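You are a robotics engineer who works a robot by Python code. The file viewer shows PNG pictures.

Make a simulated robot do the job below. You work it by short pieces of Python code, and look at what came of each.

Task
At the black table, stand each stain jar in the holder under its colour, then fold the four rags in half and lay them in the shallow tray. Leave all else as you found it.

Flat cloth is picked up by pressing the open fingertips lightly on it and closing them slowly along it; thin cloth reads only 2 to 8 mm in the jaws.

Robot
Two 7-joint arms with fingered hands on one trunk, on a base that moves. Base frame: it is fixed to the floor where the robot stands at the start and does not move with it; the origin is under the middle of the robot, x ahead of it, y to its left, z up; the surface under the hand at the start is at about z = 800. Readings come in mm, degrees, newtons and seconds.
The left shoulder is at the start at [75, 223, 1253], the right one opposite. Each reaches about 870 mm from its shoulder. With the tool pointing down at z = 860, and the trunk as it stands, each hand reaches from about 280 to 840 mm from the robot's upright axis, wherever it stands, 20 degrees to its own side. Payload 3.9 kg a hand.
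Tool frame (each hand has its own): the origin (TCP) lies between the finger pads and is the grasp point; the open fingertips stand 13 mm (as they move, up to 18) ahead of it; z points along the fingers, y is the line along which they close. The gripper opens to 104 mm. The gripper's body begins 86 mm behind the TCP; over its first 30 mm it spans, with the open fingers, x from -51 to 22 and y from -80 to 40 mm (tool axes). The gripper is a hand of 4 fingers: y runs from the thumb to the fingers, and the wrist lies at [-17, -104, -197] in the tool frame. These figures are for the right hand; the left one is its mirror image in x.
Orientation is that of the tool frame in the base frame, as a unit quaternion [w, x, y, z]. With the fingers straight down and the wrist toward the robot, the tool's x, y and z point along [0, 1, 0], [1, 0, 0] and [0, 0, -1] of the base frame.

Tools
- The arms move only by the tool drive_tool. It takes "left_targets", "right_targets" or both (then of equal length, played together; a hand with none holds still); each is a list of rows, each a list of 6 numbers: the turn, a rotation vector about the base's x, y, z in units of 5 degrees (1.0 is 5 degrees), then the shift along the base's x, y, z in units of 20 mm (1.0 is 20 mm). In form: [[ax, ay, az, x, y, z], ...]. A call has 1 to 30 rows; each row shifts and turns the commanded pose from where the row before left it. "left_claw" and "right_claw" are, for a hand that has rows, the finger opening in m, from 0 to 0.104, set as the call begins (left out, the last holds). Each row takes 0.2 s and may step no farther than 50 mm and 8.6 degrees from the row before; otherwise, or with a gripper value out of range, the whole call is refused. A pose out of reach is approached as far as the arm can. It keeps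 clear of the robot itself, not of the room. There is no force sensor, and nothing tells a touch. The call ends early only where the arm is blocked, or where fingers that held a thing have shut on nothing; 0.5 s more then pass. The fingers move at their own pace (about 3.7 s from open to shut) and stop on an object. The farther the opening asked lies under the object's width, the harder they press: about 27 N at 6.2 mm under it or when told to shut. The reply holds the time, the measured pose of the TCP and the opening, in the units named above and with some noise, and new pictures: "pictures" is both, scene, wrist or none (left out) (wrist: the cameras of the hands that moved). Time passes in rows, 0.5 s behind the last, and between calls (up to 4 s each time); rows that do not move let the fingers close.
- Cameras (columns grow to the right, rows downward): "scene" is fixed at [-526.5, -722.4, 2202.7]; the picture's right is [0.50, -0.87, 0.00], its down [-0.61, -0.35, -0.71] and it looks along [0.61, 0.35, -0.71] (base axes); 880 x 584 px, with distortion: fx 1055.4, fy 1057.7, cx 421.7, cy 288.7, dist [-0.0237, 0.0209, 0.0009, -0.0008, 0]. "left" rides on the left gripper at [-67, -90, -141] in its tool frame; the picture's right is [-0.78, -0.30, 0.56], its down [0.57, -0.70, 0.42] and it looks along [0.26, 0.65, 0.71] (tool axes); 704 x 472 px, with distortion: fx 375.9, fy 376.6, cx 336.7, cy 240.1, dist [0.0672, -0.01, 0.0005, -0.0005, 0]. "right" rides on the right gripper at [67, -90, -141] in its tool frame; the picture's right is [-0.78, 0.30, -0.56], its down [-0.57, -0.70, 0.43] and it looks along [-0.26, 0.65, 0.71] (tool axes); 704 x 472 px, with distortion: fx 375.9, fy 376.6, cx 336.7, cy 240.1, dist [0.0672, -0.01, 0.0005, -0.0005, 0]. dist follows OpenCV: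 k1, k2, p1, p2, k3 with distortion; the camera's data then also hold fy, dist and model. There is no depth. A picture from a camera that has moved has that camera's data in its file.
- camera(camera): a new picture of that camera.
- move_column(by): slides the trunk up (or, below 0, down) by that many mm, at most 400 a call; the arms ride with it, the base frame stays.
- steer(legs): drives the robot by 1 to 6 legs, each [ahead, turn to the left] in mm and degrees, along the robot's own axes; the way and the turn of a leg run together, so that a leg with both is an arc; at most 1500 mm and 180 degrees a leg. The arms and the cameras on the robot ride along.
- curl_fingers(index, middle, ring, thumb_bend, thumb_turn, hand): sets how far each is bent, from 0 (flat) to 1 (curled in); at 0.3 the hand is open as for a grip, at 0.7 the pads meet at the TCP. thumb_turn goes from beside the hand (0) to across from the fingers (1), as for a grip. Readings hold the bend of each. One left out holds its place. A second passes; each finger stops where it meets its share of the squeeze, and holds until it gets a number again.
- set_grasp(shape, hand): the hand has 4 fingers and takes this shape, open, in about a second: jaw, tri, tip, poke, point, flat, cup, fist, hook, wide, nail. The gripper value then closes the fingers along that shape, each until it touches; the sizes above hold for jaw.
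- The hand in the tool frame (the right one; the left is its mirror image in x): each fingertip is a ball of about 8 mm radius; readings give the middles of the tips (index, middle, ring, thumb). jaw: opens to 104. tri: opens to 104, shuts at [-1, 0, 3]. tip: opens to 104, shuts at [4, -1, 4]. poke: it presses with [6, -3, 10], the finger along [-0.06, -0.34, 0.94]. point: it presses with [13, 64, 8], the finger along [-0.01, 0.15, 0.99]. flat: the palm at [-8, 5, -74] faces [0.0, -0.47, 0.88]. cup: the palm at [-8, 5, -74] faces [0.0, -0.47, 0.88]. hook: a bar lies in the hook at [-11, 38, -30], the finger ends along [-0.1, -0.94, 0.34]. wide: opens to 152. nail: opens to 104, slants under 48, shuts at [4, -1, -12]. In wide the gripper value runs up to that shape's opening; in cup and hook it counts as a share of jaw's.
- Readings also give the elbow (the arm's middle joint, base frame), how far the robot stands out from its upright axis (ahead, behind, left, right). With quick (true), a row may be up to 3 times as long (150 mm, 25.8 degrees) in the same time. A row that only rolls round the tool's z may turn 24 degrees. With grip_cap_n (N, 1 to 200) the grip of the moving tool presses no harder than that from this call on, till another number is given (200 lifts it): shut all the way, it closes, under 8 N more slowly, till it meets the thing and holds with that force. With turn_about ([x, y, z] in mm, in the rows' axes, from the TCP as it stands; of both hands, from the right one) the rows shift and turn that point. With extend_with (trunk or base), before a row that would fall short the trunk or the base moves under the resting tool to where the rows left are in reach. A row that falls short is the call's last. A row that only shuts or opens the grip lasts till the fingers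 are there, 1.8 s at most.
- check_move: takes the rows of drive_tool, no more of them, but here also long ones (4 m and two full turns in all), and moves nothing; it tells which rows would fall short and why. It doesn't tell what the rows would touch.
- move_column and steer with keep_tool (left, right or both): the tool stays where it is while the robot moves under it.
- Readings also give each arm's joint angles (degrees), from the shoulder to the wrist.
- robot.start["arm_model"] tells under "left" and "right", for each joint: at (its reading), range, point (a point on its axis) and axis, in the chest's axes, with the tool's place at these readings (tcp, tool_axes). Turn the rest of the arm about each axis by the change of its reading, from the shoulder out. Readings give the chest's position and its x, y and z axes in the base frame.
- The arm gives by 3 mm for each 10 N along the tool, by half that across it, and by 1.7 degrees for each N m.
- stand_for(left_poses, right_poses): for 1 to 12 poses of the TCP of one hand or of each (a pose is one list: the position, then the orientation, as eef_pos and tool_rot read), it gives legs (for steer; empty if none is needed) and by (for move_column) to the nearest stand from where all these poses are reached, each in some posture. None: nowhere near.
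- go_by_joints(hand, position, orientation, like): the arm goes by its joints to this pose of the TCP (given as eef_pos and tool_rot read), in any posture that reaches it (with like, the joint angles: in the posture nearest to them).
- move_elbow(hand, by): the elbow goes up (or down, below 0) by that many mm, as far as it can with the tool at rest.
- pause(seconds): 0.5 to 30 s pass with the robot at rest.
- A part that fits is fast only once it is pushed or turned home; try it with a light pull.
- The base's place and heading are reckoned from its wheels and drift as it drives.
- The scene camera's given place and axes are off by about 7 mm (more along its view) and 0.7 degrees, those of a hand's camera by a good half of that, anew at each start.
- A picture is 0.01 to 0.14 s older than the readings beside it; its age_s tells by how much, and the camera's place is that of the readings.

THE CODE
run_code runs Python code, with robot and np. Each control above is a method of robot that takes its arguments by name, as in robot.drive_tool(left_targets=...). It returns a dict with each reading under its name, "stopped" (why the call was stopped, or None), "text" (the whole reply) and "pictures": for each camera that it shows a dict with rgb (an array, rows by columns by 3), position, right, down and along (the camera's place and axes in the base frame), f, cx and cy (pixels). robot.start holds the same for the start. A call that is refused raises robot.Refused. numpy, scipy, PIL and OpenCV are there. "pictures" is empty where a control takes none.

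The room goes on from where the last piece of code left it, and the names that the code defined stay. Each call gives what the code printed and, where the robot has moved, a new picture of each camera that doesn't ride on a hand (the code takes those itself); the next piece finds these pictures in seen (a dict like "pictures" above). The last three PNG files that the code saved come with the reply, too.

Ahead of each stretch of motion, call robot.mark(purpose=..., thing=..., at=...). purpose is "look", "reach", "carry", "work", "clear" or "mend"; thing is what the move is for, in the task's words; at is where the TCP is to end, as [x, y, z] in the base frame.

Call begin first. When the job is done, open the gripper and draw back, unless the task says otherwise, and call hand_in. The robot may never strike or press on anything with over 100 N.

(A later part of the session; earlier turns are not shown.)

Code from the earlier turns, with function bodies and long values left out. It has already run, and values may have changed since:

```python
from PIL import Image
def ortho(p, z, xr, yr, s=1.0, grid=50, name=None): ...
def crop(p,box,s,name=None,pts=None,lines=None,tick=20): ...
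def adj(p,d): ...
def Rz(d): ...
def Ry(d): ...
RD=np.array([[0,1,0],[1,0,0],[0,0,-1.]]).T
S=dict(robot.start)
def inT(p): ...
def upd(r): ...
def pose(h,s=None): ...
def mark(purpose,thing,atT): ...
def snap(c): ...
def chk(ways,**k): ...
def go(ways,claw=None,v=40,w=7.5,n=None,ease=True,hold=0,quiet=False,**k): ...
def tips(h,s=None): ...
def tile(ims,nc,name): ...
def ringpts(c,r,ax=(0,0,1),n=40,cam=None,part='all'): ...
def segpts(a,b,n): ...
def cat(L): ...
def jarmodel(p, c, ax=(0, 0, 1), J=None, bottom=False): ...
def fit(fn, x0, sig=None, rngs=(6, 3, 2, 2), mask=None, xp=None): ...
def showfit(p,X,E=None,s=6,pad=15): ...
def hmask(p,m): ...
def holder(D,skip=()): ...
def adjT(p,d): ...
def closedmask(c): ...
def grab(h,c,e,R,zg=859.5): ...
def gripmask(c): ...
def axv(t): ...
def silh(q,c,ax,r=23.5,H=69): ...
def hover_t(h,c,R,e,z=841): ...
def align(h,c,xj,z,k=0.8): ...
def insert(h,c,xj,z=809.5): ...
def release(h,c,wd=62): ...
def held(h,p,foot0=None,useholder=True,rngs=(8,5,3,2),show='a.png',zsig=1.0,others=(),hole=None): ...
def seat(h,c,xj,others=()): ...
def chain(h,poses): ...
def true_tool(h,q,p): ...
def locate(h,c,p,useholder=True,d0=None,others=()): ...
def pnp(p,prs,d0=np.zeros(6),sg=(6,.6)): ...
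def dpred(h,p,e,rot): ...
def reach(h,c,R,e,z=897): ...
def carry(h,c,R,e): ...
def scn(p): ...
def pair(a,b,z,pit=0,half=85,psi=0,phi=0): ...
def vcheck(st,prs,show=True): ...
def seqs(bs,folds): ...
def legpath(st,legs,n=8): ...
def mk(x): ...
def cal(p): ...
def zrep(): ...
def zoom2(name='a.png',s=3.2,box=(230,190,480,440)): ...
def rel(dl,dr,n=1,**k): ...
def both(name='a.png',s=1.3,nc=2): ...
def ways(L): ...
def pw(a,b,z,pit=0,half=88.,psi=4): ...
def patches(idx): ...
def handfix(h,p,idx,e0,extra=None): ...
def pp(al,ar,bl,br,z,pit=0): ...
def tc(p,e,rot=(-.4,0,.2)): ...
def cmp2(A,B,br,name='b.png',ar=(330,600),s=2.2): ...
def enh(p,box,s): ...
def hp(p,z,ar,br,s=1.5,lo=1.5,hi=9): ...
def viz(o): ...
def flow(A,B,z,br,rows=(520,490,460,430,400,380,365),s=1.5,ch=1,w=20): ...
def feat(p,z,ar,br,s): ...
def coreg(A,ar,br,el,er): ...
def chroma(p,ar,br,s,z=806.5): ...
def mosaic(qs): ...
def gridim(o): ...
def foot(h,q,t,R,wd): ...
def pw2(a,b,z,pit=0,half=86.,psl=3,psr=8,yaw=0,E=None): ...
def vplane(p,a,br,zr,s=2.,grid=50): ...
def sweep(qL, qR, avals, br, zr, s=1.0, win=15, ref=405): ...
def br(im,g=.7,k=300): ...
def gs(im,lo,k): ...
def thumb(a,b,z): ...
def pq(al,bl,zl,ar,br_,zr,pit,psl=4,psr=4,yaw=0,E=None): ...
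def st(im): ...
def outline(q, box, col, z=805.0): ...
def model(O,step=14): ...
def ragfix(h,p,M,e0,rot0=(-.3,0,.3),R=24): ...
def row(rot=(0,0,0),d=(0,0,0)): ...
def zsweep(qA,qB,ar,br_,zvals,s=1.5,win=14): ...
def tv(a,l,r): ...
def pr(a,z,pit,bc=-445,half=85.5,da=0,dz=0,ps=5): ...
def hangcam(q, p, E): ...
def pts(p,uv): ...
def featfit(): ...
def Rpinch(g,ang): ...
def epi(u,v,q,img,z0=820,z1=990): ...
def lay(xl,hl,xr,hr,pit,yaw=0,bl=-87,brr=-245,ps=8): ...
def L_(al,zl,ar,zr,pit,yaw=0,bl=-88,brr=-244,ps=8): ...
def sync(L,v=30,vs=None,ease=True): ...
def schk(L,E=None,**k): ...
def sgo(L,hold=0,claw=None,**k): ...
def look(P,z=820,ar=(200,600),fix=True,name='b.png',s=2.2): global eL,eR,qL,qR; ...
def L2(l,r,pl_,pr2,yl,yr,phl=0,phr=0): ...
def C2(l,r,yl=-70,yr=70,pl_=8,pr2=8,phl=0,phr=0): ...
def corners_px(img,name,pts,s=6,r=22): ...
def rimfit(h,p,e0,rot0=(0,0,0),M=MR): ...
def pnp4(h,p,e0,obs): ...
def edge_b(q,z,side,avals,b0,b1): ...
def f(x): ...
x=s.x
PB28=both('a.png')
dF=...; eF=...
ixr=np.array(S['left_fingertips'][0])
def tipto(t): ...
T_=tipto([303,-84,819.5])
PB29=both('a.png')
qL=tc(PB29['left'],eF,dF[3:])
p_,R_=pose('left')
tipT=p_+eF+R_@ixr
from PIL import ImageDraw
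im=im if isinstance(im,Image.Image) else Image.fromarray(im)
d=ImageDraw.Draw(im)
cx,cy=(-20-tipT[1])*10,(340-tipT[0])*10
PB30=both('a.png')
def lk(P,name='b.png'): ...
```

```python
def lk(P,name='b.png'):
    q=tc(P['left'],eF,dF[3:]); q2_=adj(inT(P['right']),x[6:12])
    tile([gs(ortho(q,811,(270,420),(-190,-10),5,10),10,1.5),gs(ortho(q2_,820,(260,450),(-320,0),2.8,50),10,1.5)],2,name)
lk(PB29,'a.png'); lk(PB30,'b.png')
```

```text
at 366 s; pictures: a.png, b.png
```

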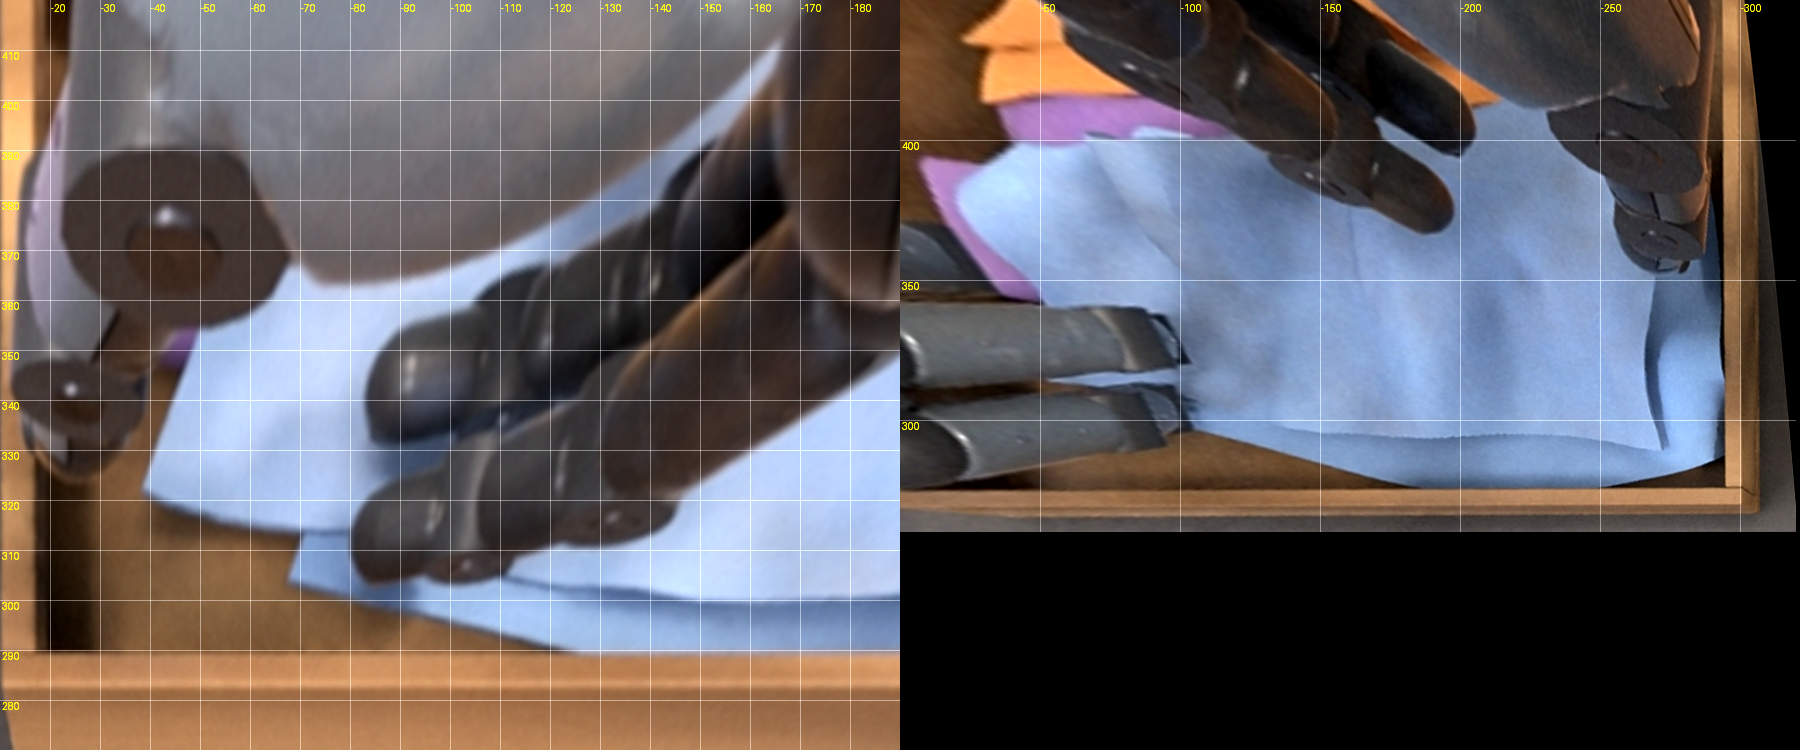

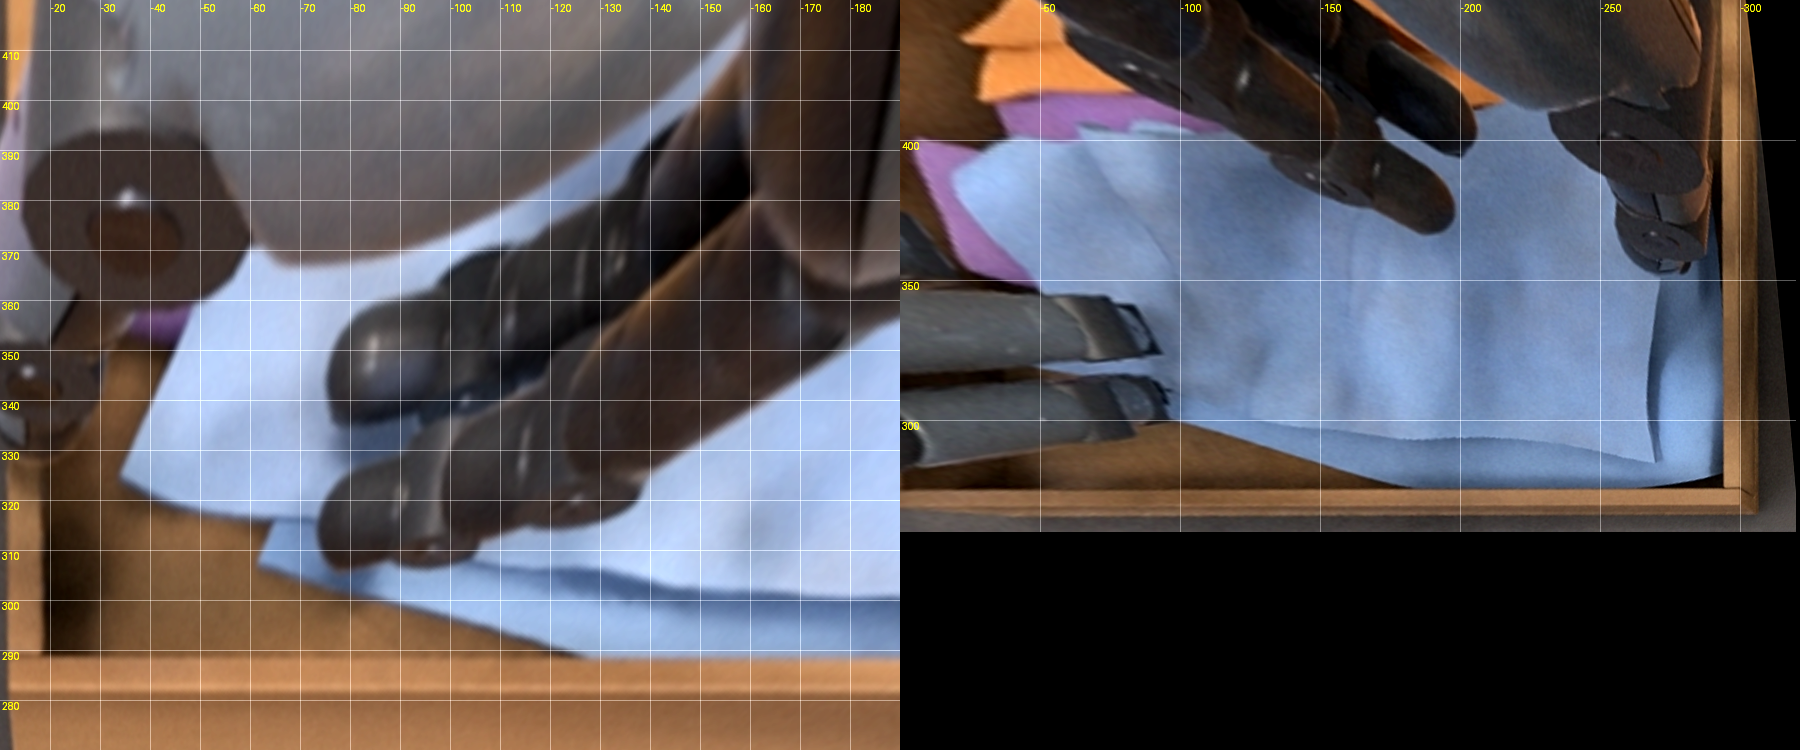

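```python
r=upd(robot.drive_tool(left_targets=[row(d=(-2,0,1.6)),row(d=(-4,3.5,0)),row(d=(-4,3.5,0))])); zrep()
PB31=both('a.png'); lk(PB31,'b.png')
```

```text
left [304.7 -34.7 831.1] 47.7 [[-10.7, 31.0, 3.6], [11.1, 31.5, 4.0], [0.2, -31.9, 3.3]] [ 34.9  -1.2 -80.1]
right [ 346.6 -265.1  893. ] 35.0 [[8.9, 26.8, 3.7], [-11.3, 26.0, 4.1], [-0.8, -26.9, 2.3]] [ 5.6 -7.1 74.8]
at 367 s; pictures: scene, a.png, b.png
```

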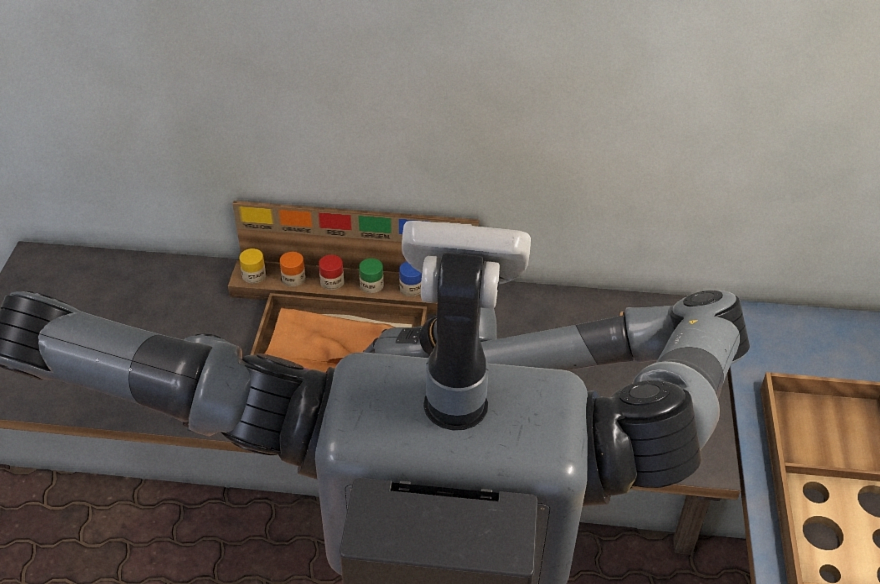

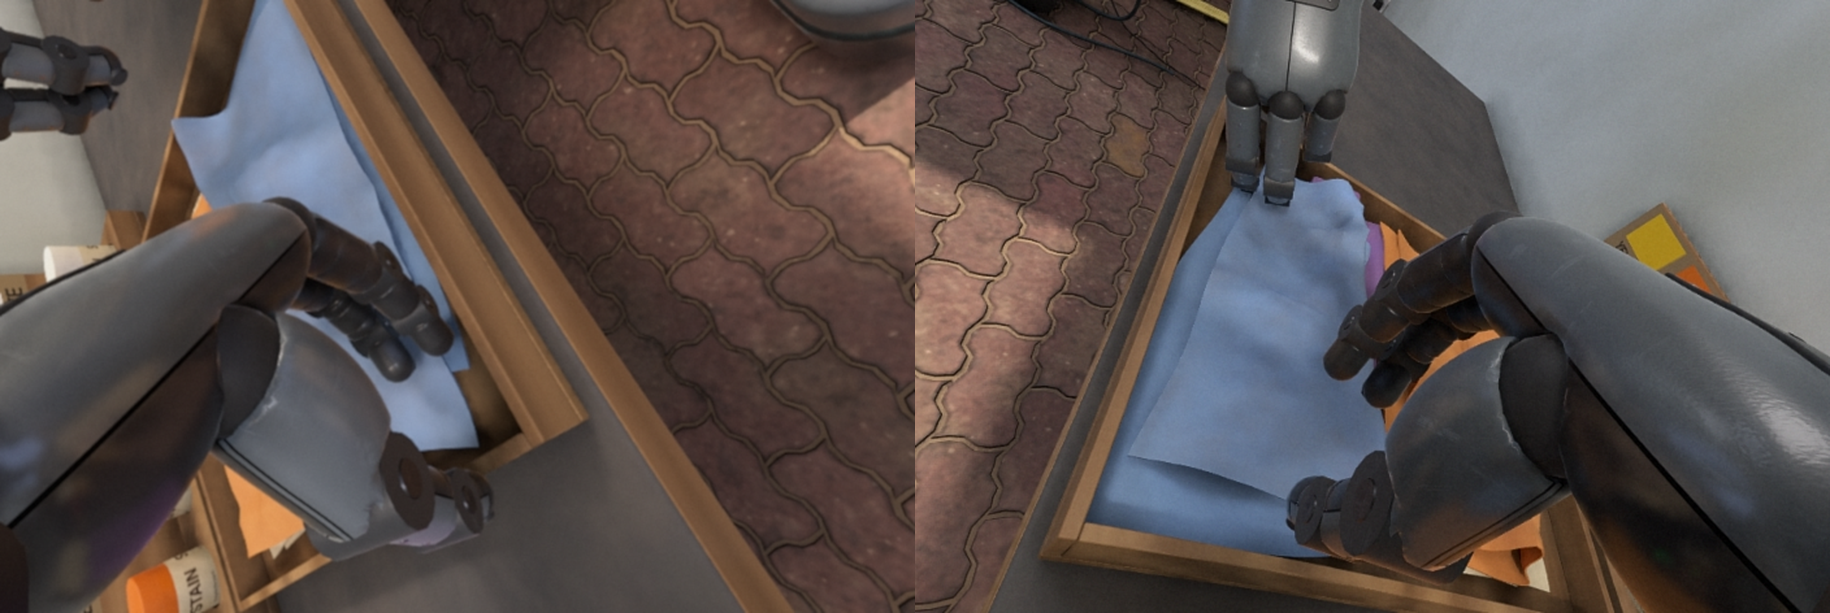

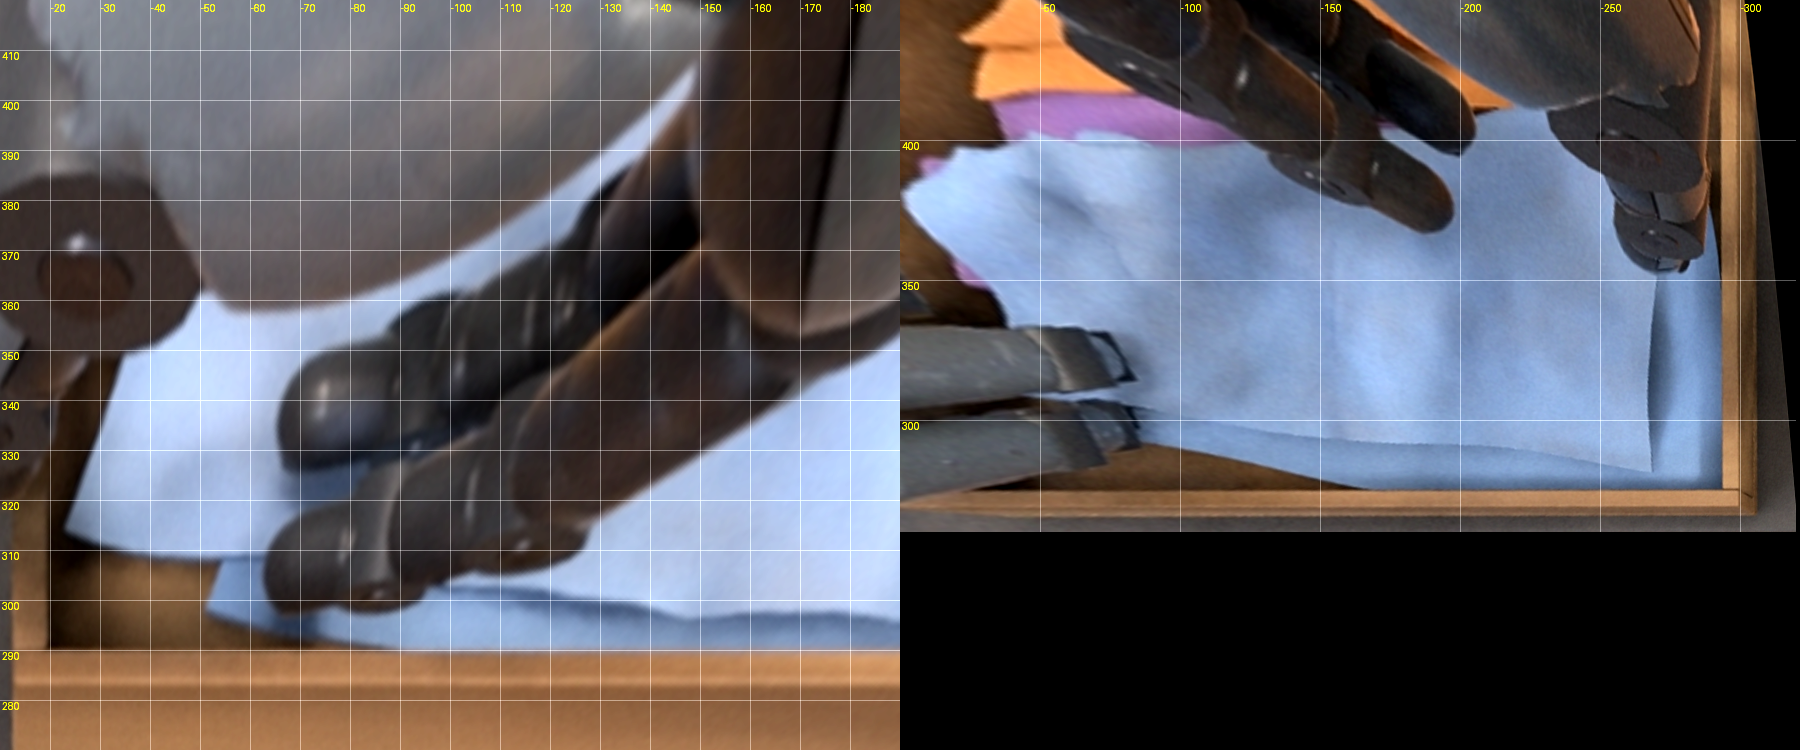

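```python
ER=np.array([-14.,-8.,-2.5])
Rr=Rz(84)@Ry(18)@RD
ft=(np.array(S['right_fingertips'][0])+np.array(S['right_fingertips'][1]))/2
def rtip(t): return np.array(t,float)-ER-Rr@ft
TR_=rtip([322,-236,830])
for nm,x_ in [('index',S['right_fingertips'][0]),('middle',S['right_fingertips'][1]),('thumb',S['right_fingertips'][3]),('knuckle',[0,55,-40])]: print(nm,(TR_+ER+Rr@np.array(x_)).round())
W={'right':[(rtip([323,-236,850]),Rr),(TR_,Rr)]}; chk(W,v=12)
mark('mend','blue rag, draw the top half even',TR_+ER)
go(W,v=12,quiet=True); zrep(); print('give',pose('right')[0]-TR_)
PB32=both('a.png')
```

```text
index [ 312. -235.  830.]
middle [ 332. -237.  830.]
thumb [ 316. -286.  848.]
knuckle [ 325. -195.  863.]
7 rows: every row is in reach
right fingertips at the last pose, as now bent (base frame): [[389.0, -81.0, 832.0], [408.0, -75.0, 832.0], [430.0, -83.0, 898.0], [412.0, -127.0, 850.0]]
left [304.  -34.3 830.8] 48.2 [[-10.7, 31.0, 3.6], [11.1, 31.5, 4.0], [0.2, -31.9, 3.3]] [ 35.   -1.3 -80.2]
right [ 332.3 -251.5  844.1] 35.0 [[8.9, 26.8, 3.7], [-11.3, 26.0, 4.1], [-0.8, -26.9, 2.3]] [-13.1  14.6  83.4]
give [ 0.   0.1 -0.3]
at 369 s; pictures: scene, a.png
```

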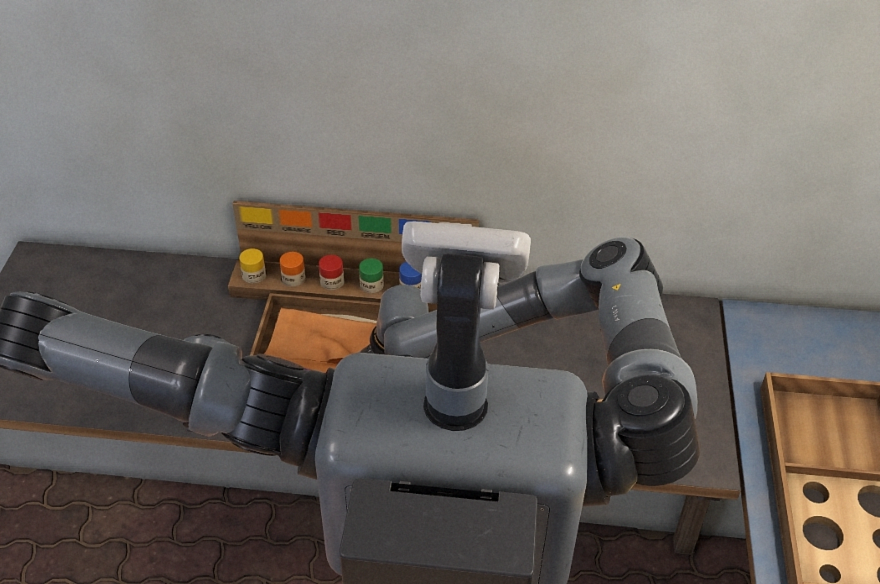

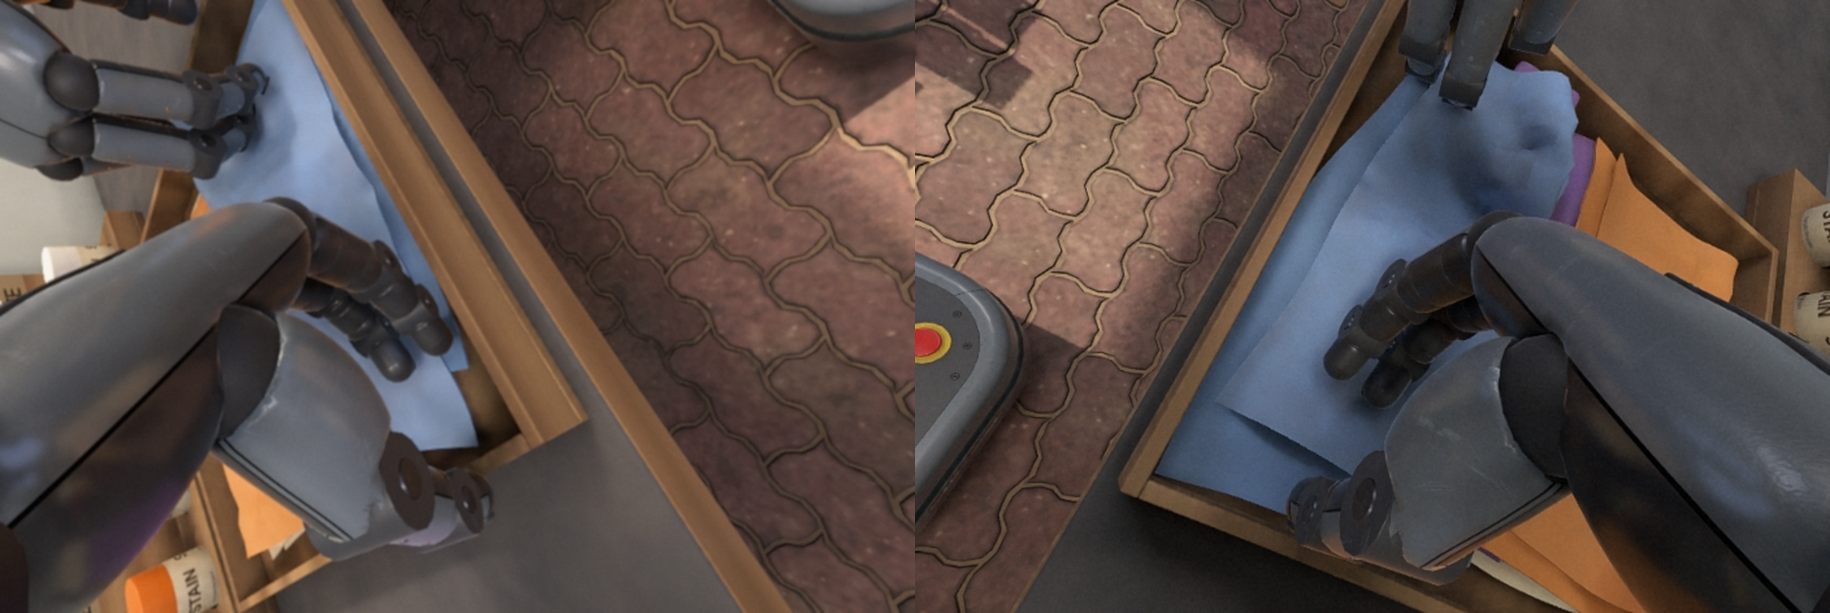

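```python
r=upd(robot.drive_tool(right_targets=[row(d=(0,0,-4)),row(d=(0,-4,0)),row(d=(0,-4,0))])); zrep(); print('give',pose('right')[0]-(TR_+[0,-8,-4]))
PB33=both('a.png')
eR2,qR2,dR2=pnp4('right',PB32['right'],ER,[([267.9,-306.5,830.5],(160,372)),([274,-300.5,830],(183,366))])
def lk2(Ps,name='b.png'):
    tile([im for P in Ps for im in (gs(ortho(tc(P['left'],eF,dF[3:]),813,(270,370),(-130,-10),4.4,10),10,1.5),gs(ortho(tc(P['right'],eR2,dR2[3:]),822,(262,420),(-320,0),3.2,50),10,1.5))],2,name)
lk2([PB32,PB33])
```

```text
left [304.  -34.4 830.9] 48.0 [[-10.7, 31.0, 3.6], [11.1, 31.5, 4.0], [0.2, -31.9, 3.3]] [ 35.   -1.3 -80.2]
right [ 332.6 -259.9  840.1] 35.0 [[8.9, 26.8, 3.7], [-11.3, 26.0, 4.1], [-0.8, -26.9, 2.3]] [-13.1  14.6  83.3]
give [ 0.3 -0.3 -0.3]
right [-8.8 -5.5  0.1 -0.3 -0.1  0.6] [ 0.1  1.6 -0.1 -1.6] e [-10.2 -13.1   2.8]
at 370 s; pictures: scene, a.png
```

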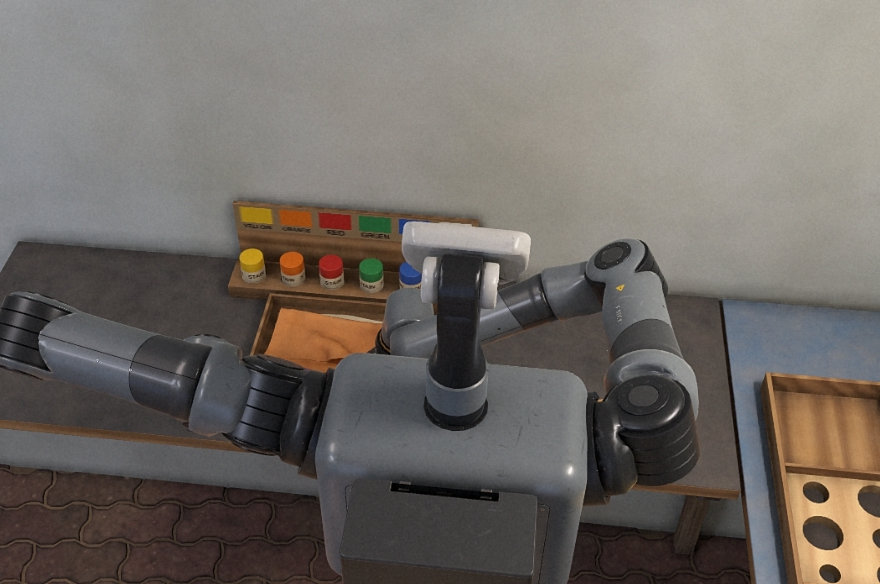

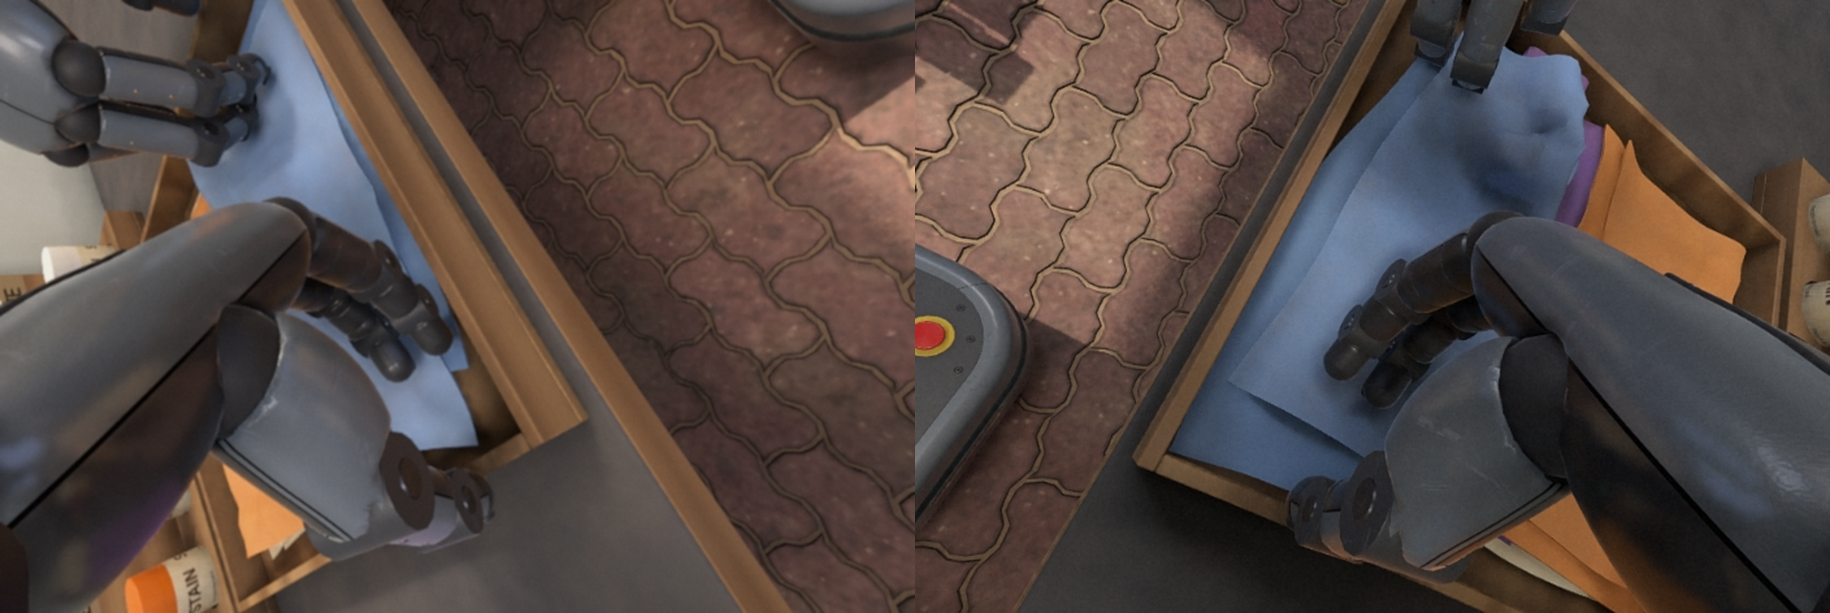

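```python
r=upd(robot.drive_tool(right_targets=[row(d=(0,0,-4))])); zrep(); print('give',pose('right')[0]-(TR_+[0,-8,-8]))
PB34={c:snap(c) for c in ['left','right']}
def lk2(Ps,name='b.png'):
    tile([im for P in Ps for im in (gs(ortho(tc(P['left'],eF,dF[3:]),813,(270,380),(-130,-10),4.4,10),10,1.5),gs(ortho(tc(P['right'],eR2,dR2[3:]),822,(262,420),(-320,-20),3.0,50),10,1.5))],2,name)
lk2([PB32,PB34])
```

```text
left [304.  -34.5 831. ] 47.7 [[-10.7, 31.0, 3.6], [11.1, 31.5, 4.0], [0.2, -31.9, 3.3]] [ 35.   -1.3 -80.2]
right [ 331.9 -259.8  836.7] 35.0 [[8.9, 26.8, 3.7], [-11.3, 26.0, 4.1], [-0.8, -26.9, 2.3]] [-13.1  14.6  83.4]
give [-0.4 -0.2  0.3]
at 371 s; pictures: scene, b.png
```

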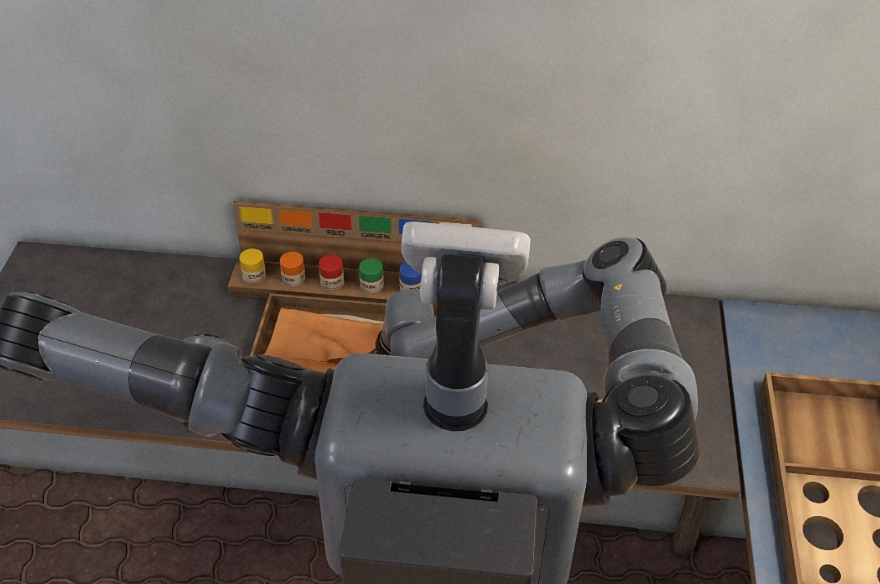

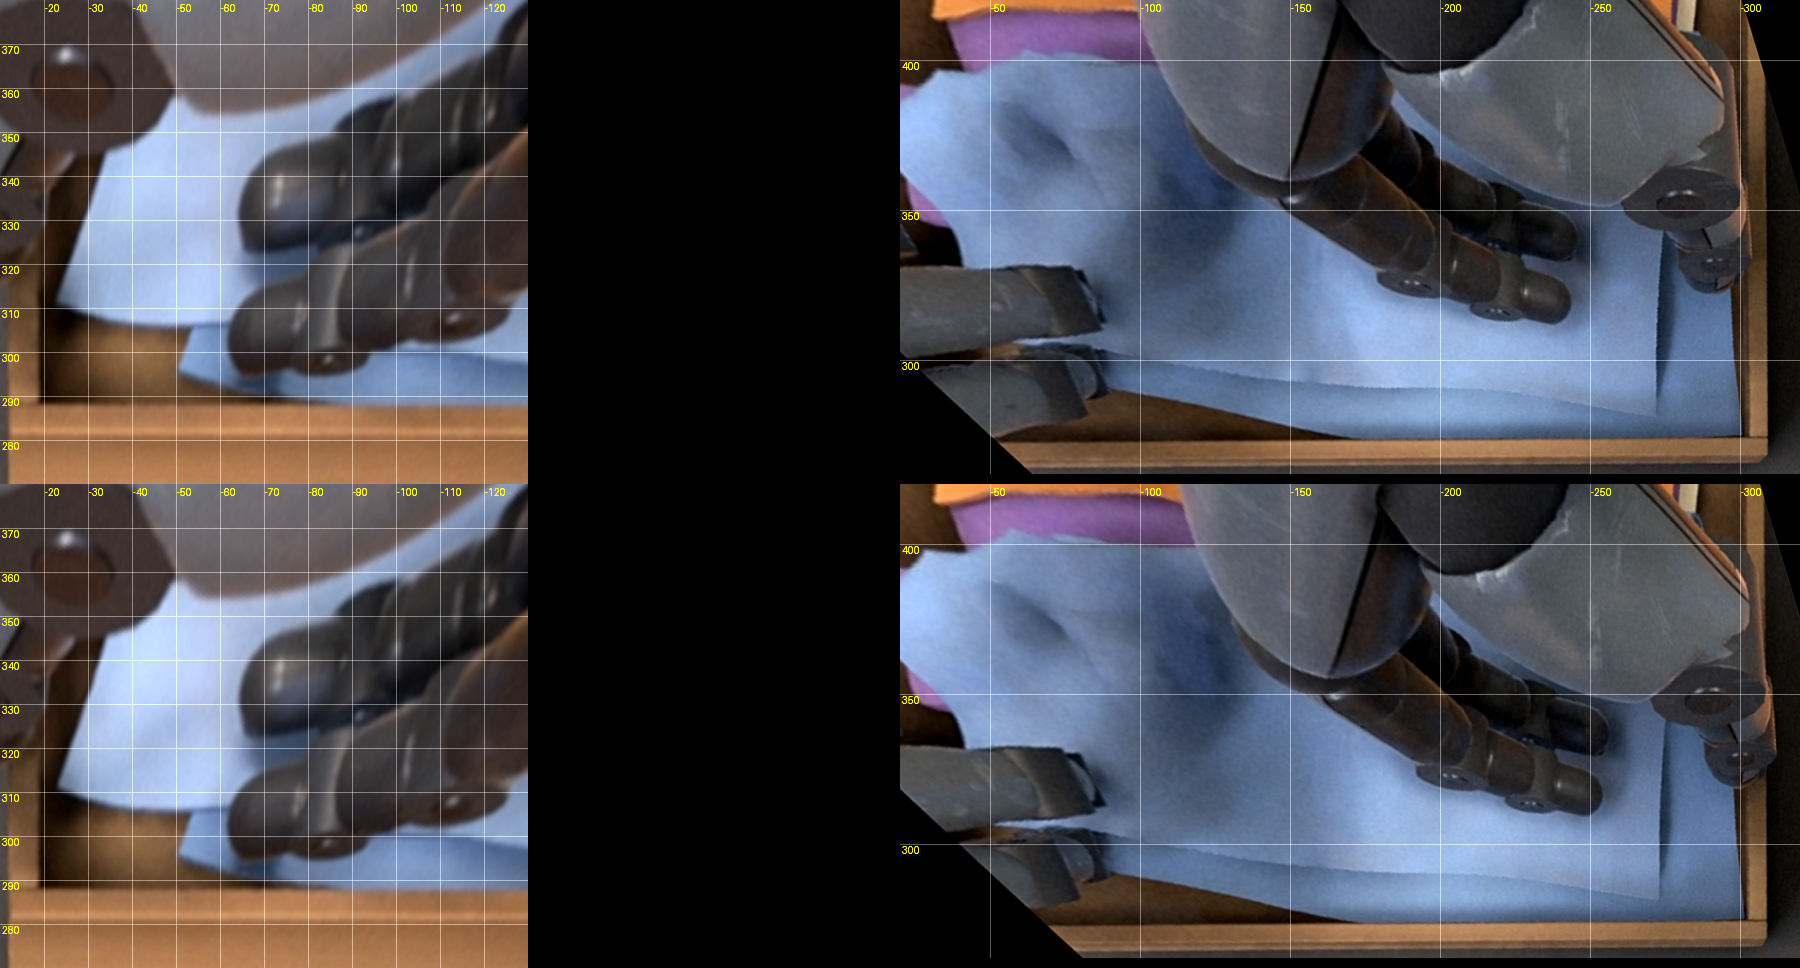

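```python
zrep()
both('a.png')
```

```text
left [304.  -34.5 831. ] 47.7 [[-10.7, 31.0, 3.6], [11.1, 31.5, 4.0], [0.2, -31.9, 3.3]] [ 35.   -1.3 -80.2]
right [ 331.9 -259.8  836.7] 35.0 [[8.9, 26.8, 3.7], [-11.3, 26.0, 4.1], [-0.8, -26.9, 2.3]] [-13.1  14.6  83.4]
at 371 s; pictures: a.png
```

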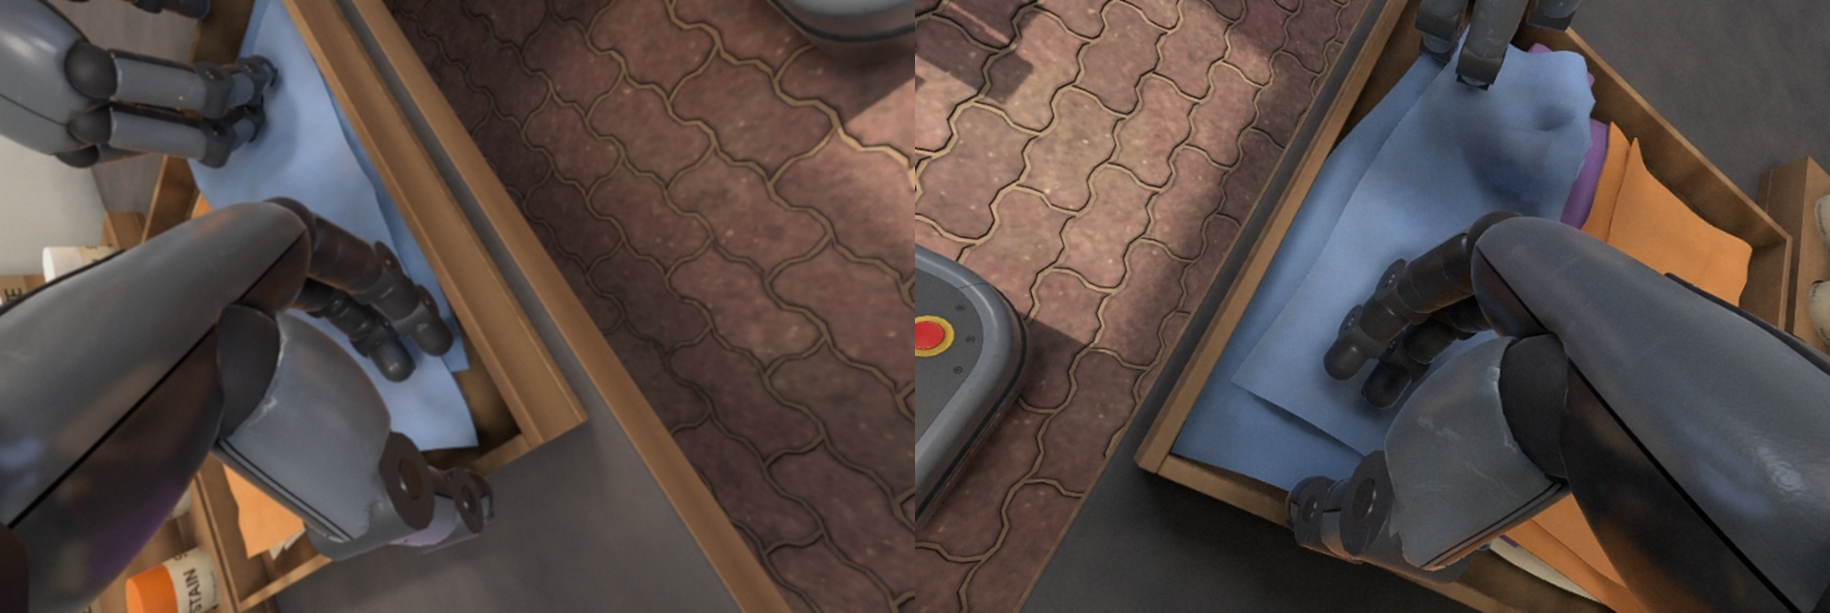

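```python
P0={c:snap(c) for c in ['left','right']}
pR0=pose('right')[0].copy()
mark('work','blue rag',pR0+np.array([0,-20,-1]))
r=upd(robot.drive_tool(right_targets=[row(d=(0,-1,-1.2)),row(d=(-0.5,-4,0)),row(d=(-0.5,-5,0))]))
print(r['stopped']); zrep()
P=both('a.png'); lk2([P0,P])
```

```text
None
left [304.  -34.2 831. ] 48.2 [[-10.1, 31.6, 3.7], [11.1, 31.5, 4.0], [0.2, -31.9, 3.3]] [ 35.   -1.3 -80.2]
right [ 330.8 -269.4  835.6] 35.1 [[8.9, 26.8, 3.7], [-11.3, 26.0, 4.1], [-0.3, -28.0, 2.8]] [-13.1  14.6  83.3]
at 372 s; pictures: scene, a.png, b.png
```

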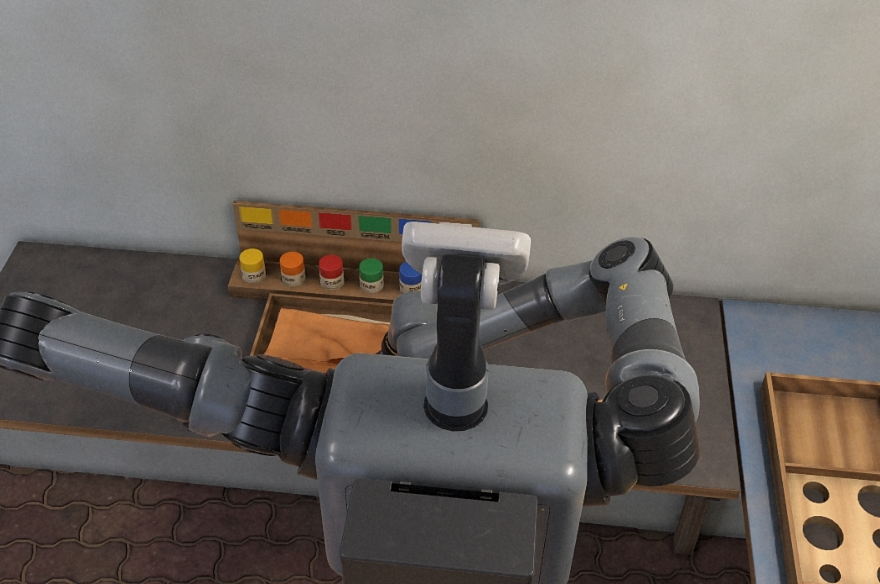

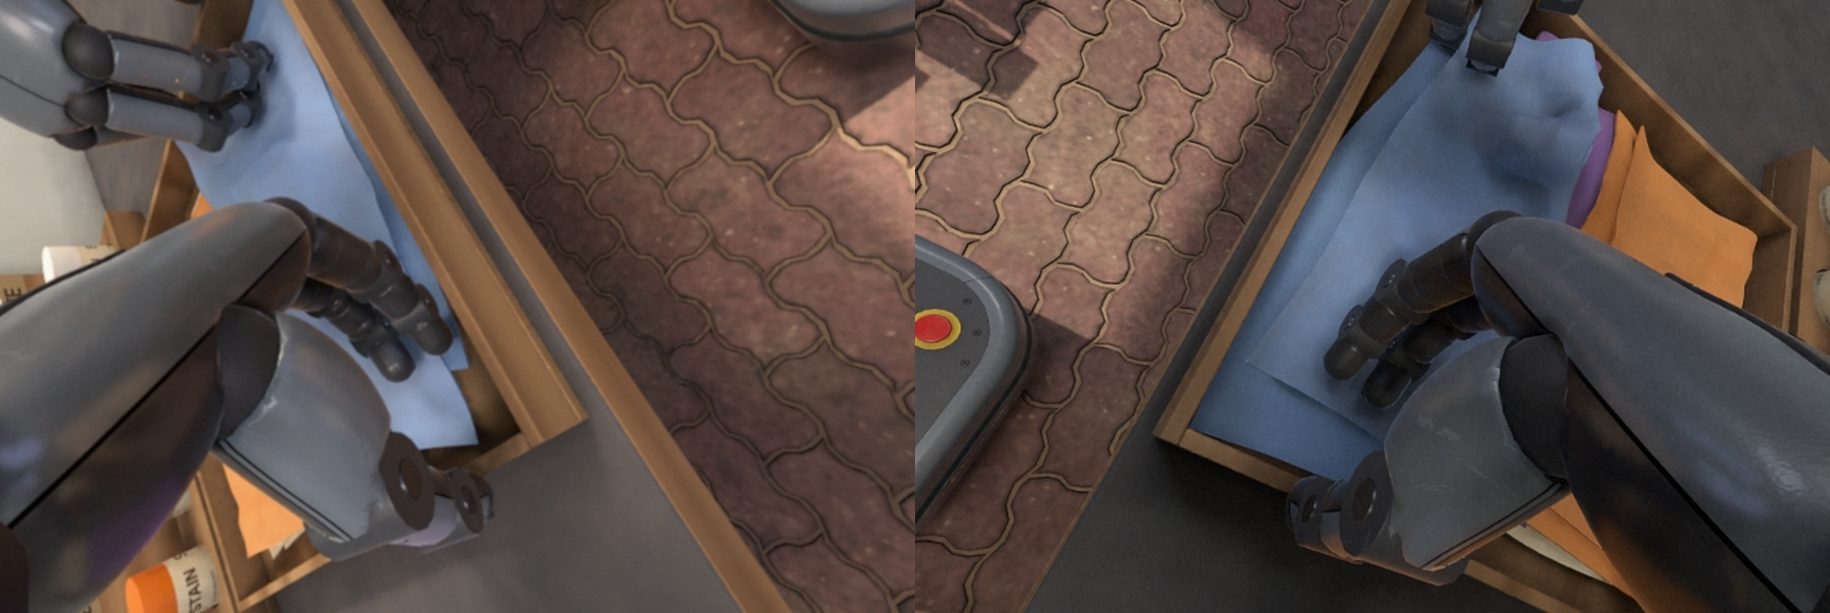

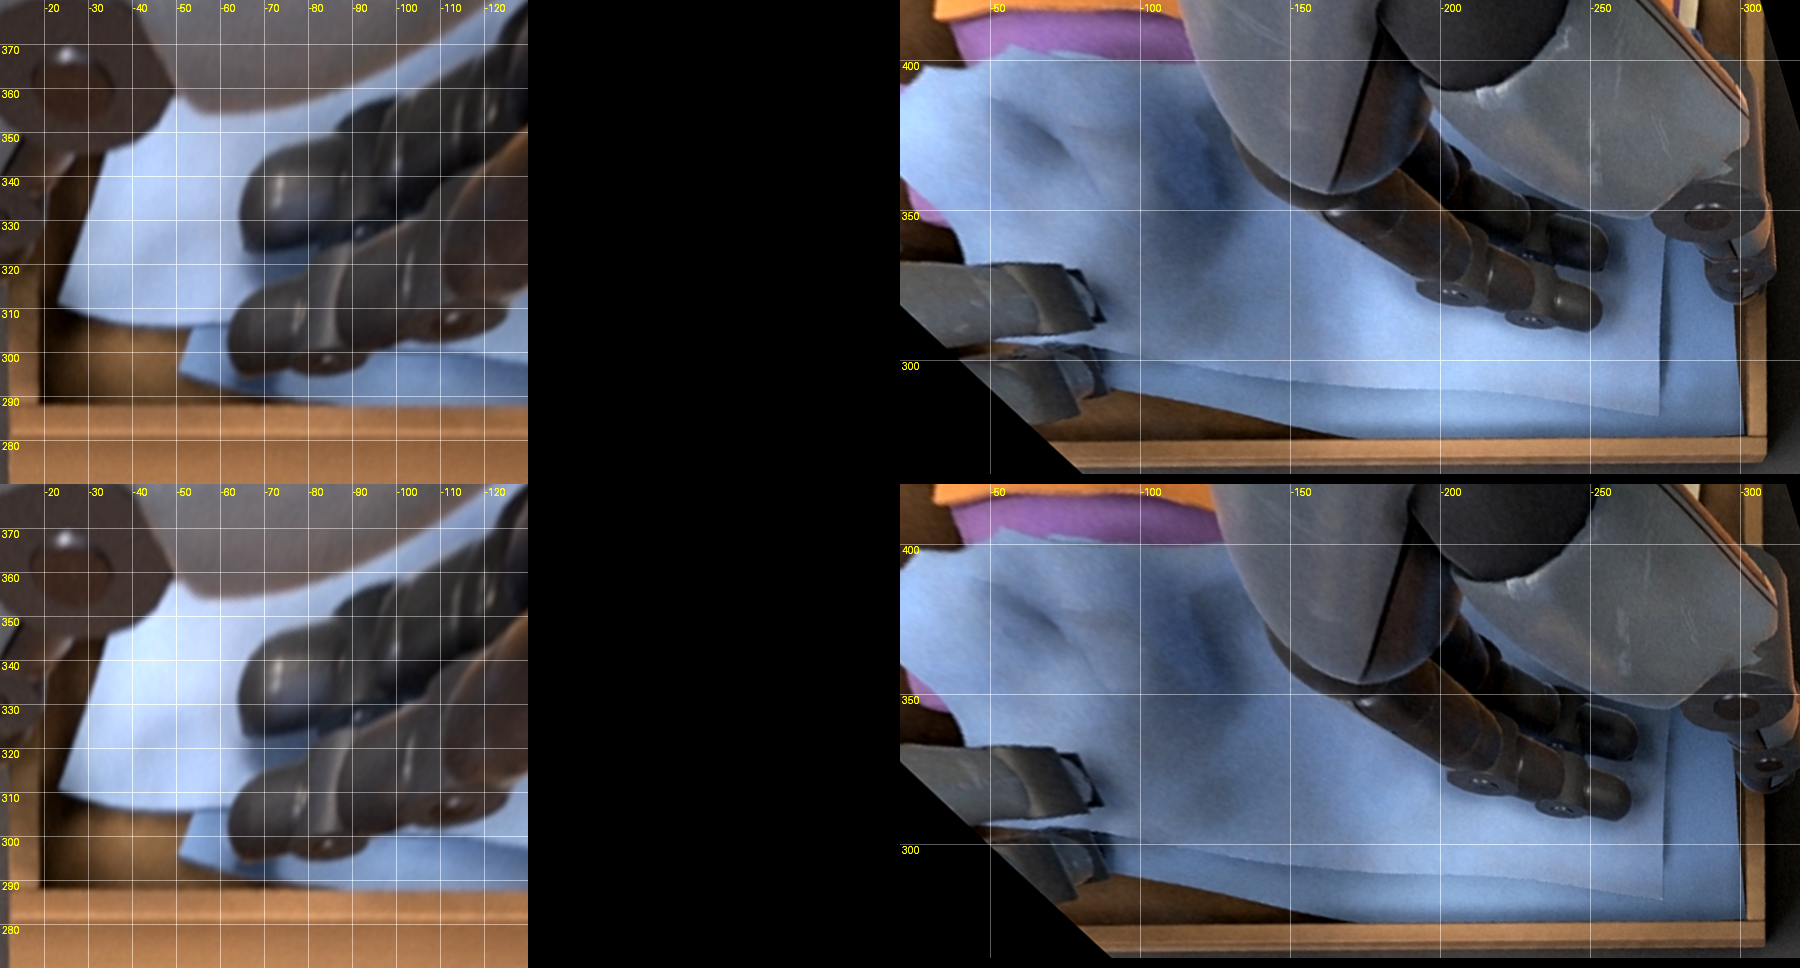

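```python
r=upd(robot.drive_tool(right_targets=[row(d=(0,0,-2.2))]))
print(r['stopped']); zrep()
print(r['text'][:1800])
P1=both('a.png')
```

```text
None
left [303.9 -34.1 831.1] 48.2 [[-10.1, 31.6, 3.7], [11.1, 31.5, 4.0], [0.2, -31.9, 3.3]] [ 34.9  -1.2 -80.3]
right [ 331.1 -269.5  833.6] 37.7 [[9.5, 26.2, 4.7], [-11.3, 26.0, 4.1], [0.0, -29.4, 3.6]] [-13.2  14.5  83.3]
time: 372.6
left_eef_pos: [292.9, 87.9, 831.1]
left_tool_rot: [-0.225, 0.927, 0.253, 0.16]
left_width: 48.2
left_shape: tri
left_bend: [0.51, 0.52, 0.95, 0.51, 1.0]
left_fingertips: [[-10.1, 31.6, 3.7], [11.1, 31.5, 4.0], [30.1, -6.5, -53.8], [0.2, -31.9, 3.3]]
left_joint angles: [46.3, 101.4, -103.9, 125.1, 16.4, -11.2, -2.2]
left_elbow: [-15.9, 102.9, 1300.1]
right_eef_pos: [410.3, -117.9, 833.6]
right_tool_rot: [0.024, -0.147, 0.977, -0.154]
right_width: 37.7
right_shape: tri
right_bend: [0.55, 0.56, 0.95, 0.54, 1.0]
right_fingertips: [[9.5, 26.2, 4.7], [-11.3, 26.0, 4.1], [-30.9, -7.6, -54.5], [0.0, -29.4, 3.6]]
right_joint angles: [83.9, 18.5, -104.6, 94.8, 74.4, -40.3, 16.4]
right_elbow: [503.0, -450.0, 1228.0]
right joints allow a turn about the tool's z of: [120.0, -70.0]
trunk travel left (down, up): [-706.0, 234.0]
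robot x, y, heading: [72.2, -409.1, 23.7]
stands out: [480.0, 240.0, 580.0, 290.0]
chest position: [73.5, -409.7, 1253.2]
chest axes: [[0.9173, 0.3982, 0.0004], [-0.3982, 0.9173, 0.0], [-0.0003, -0.0001, 1.0]]
at 373 s; pictures: scene, a.png
```

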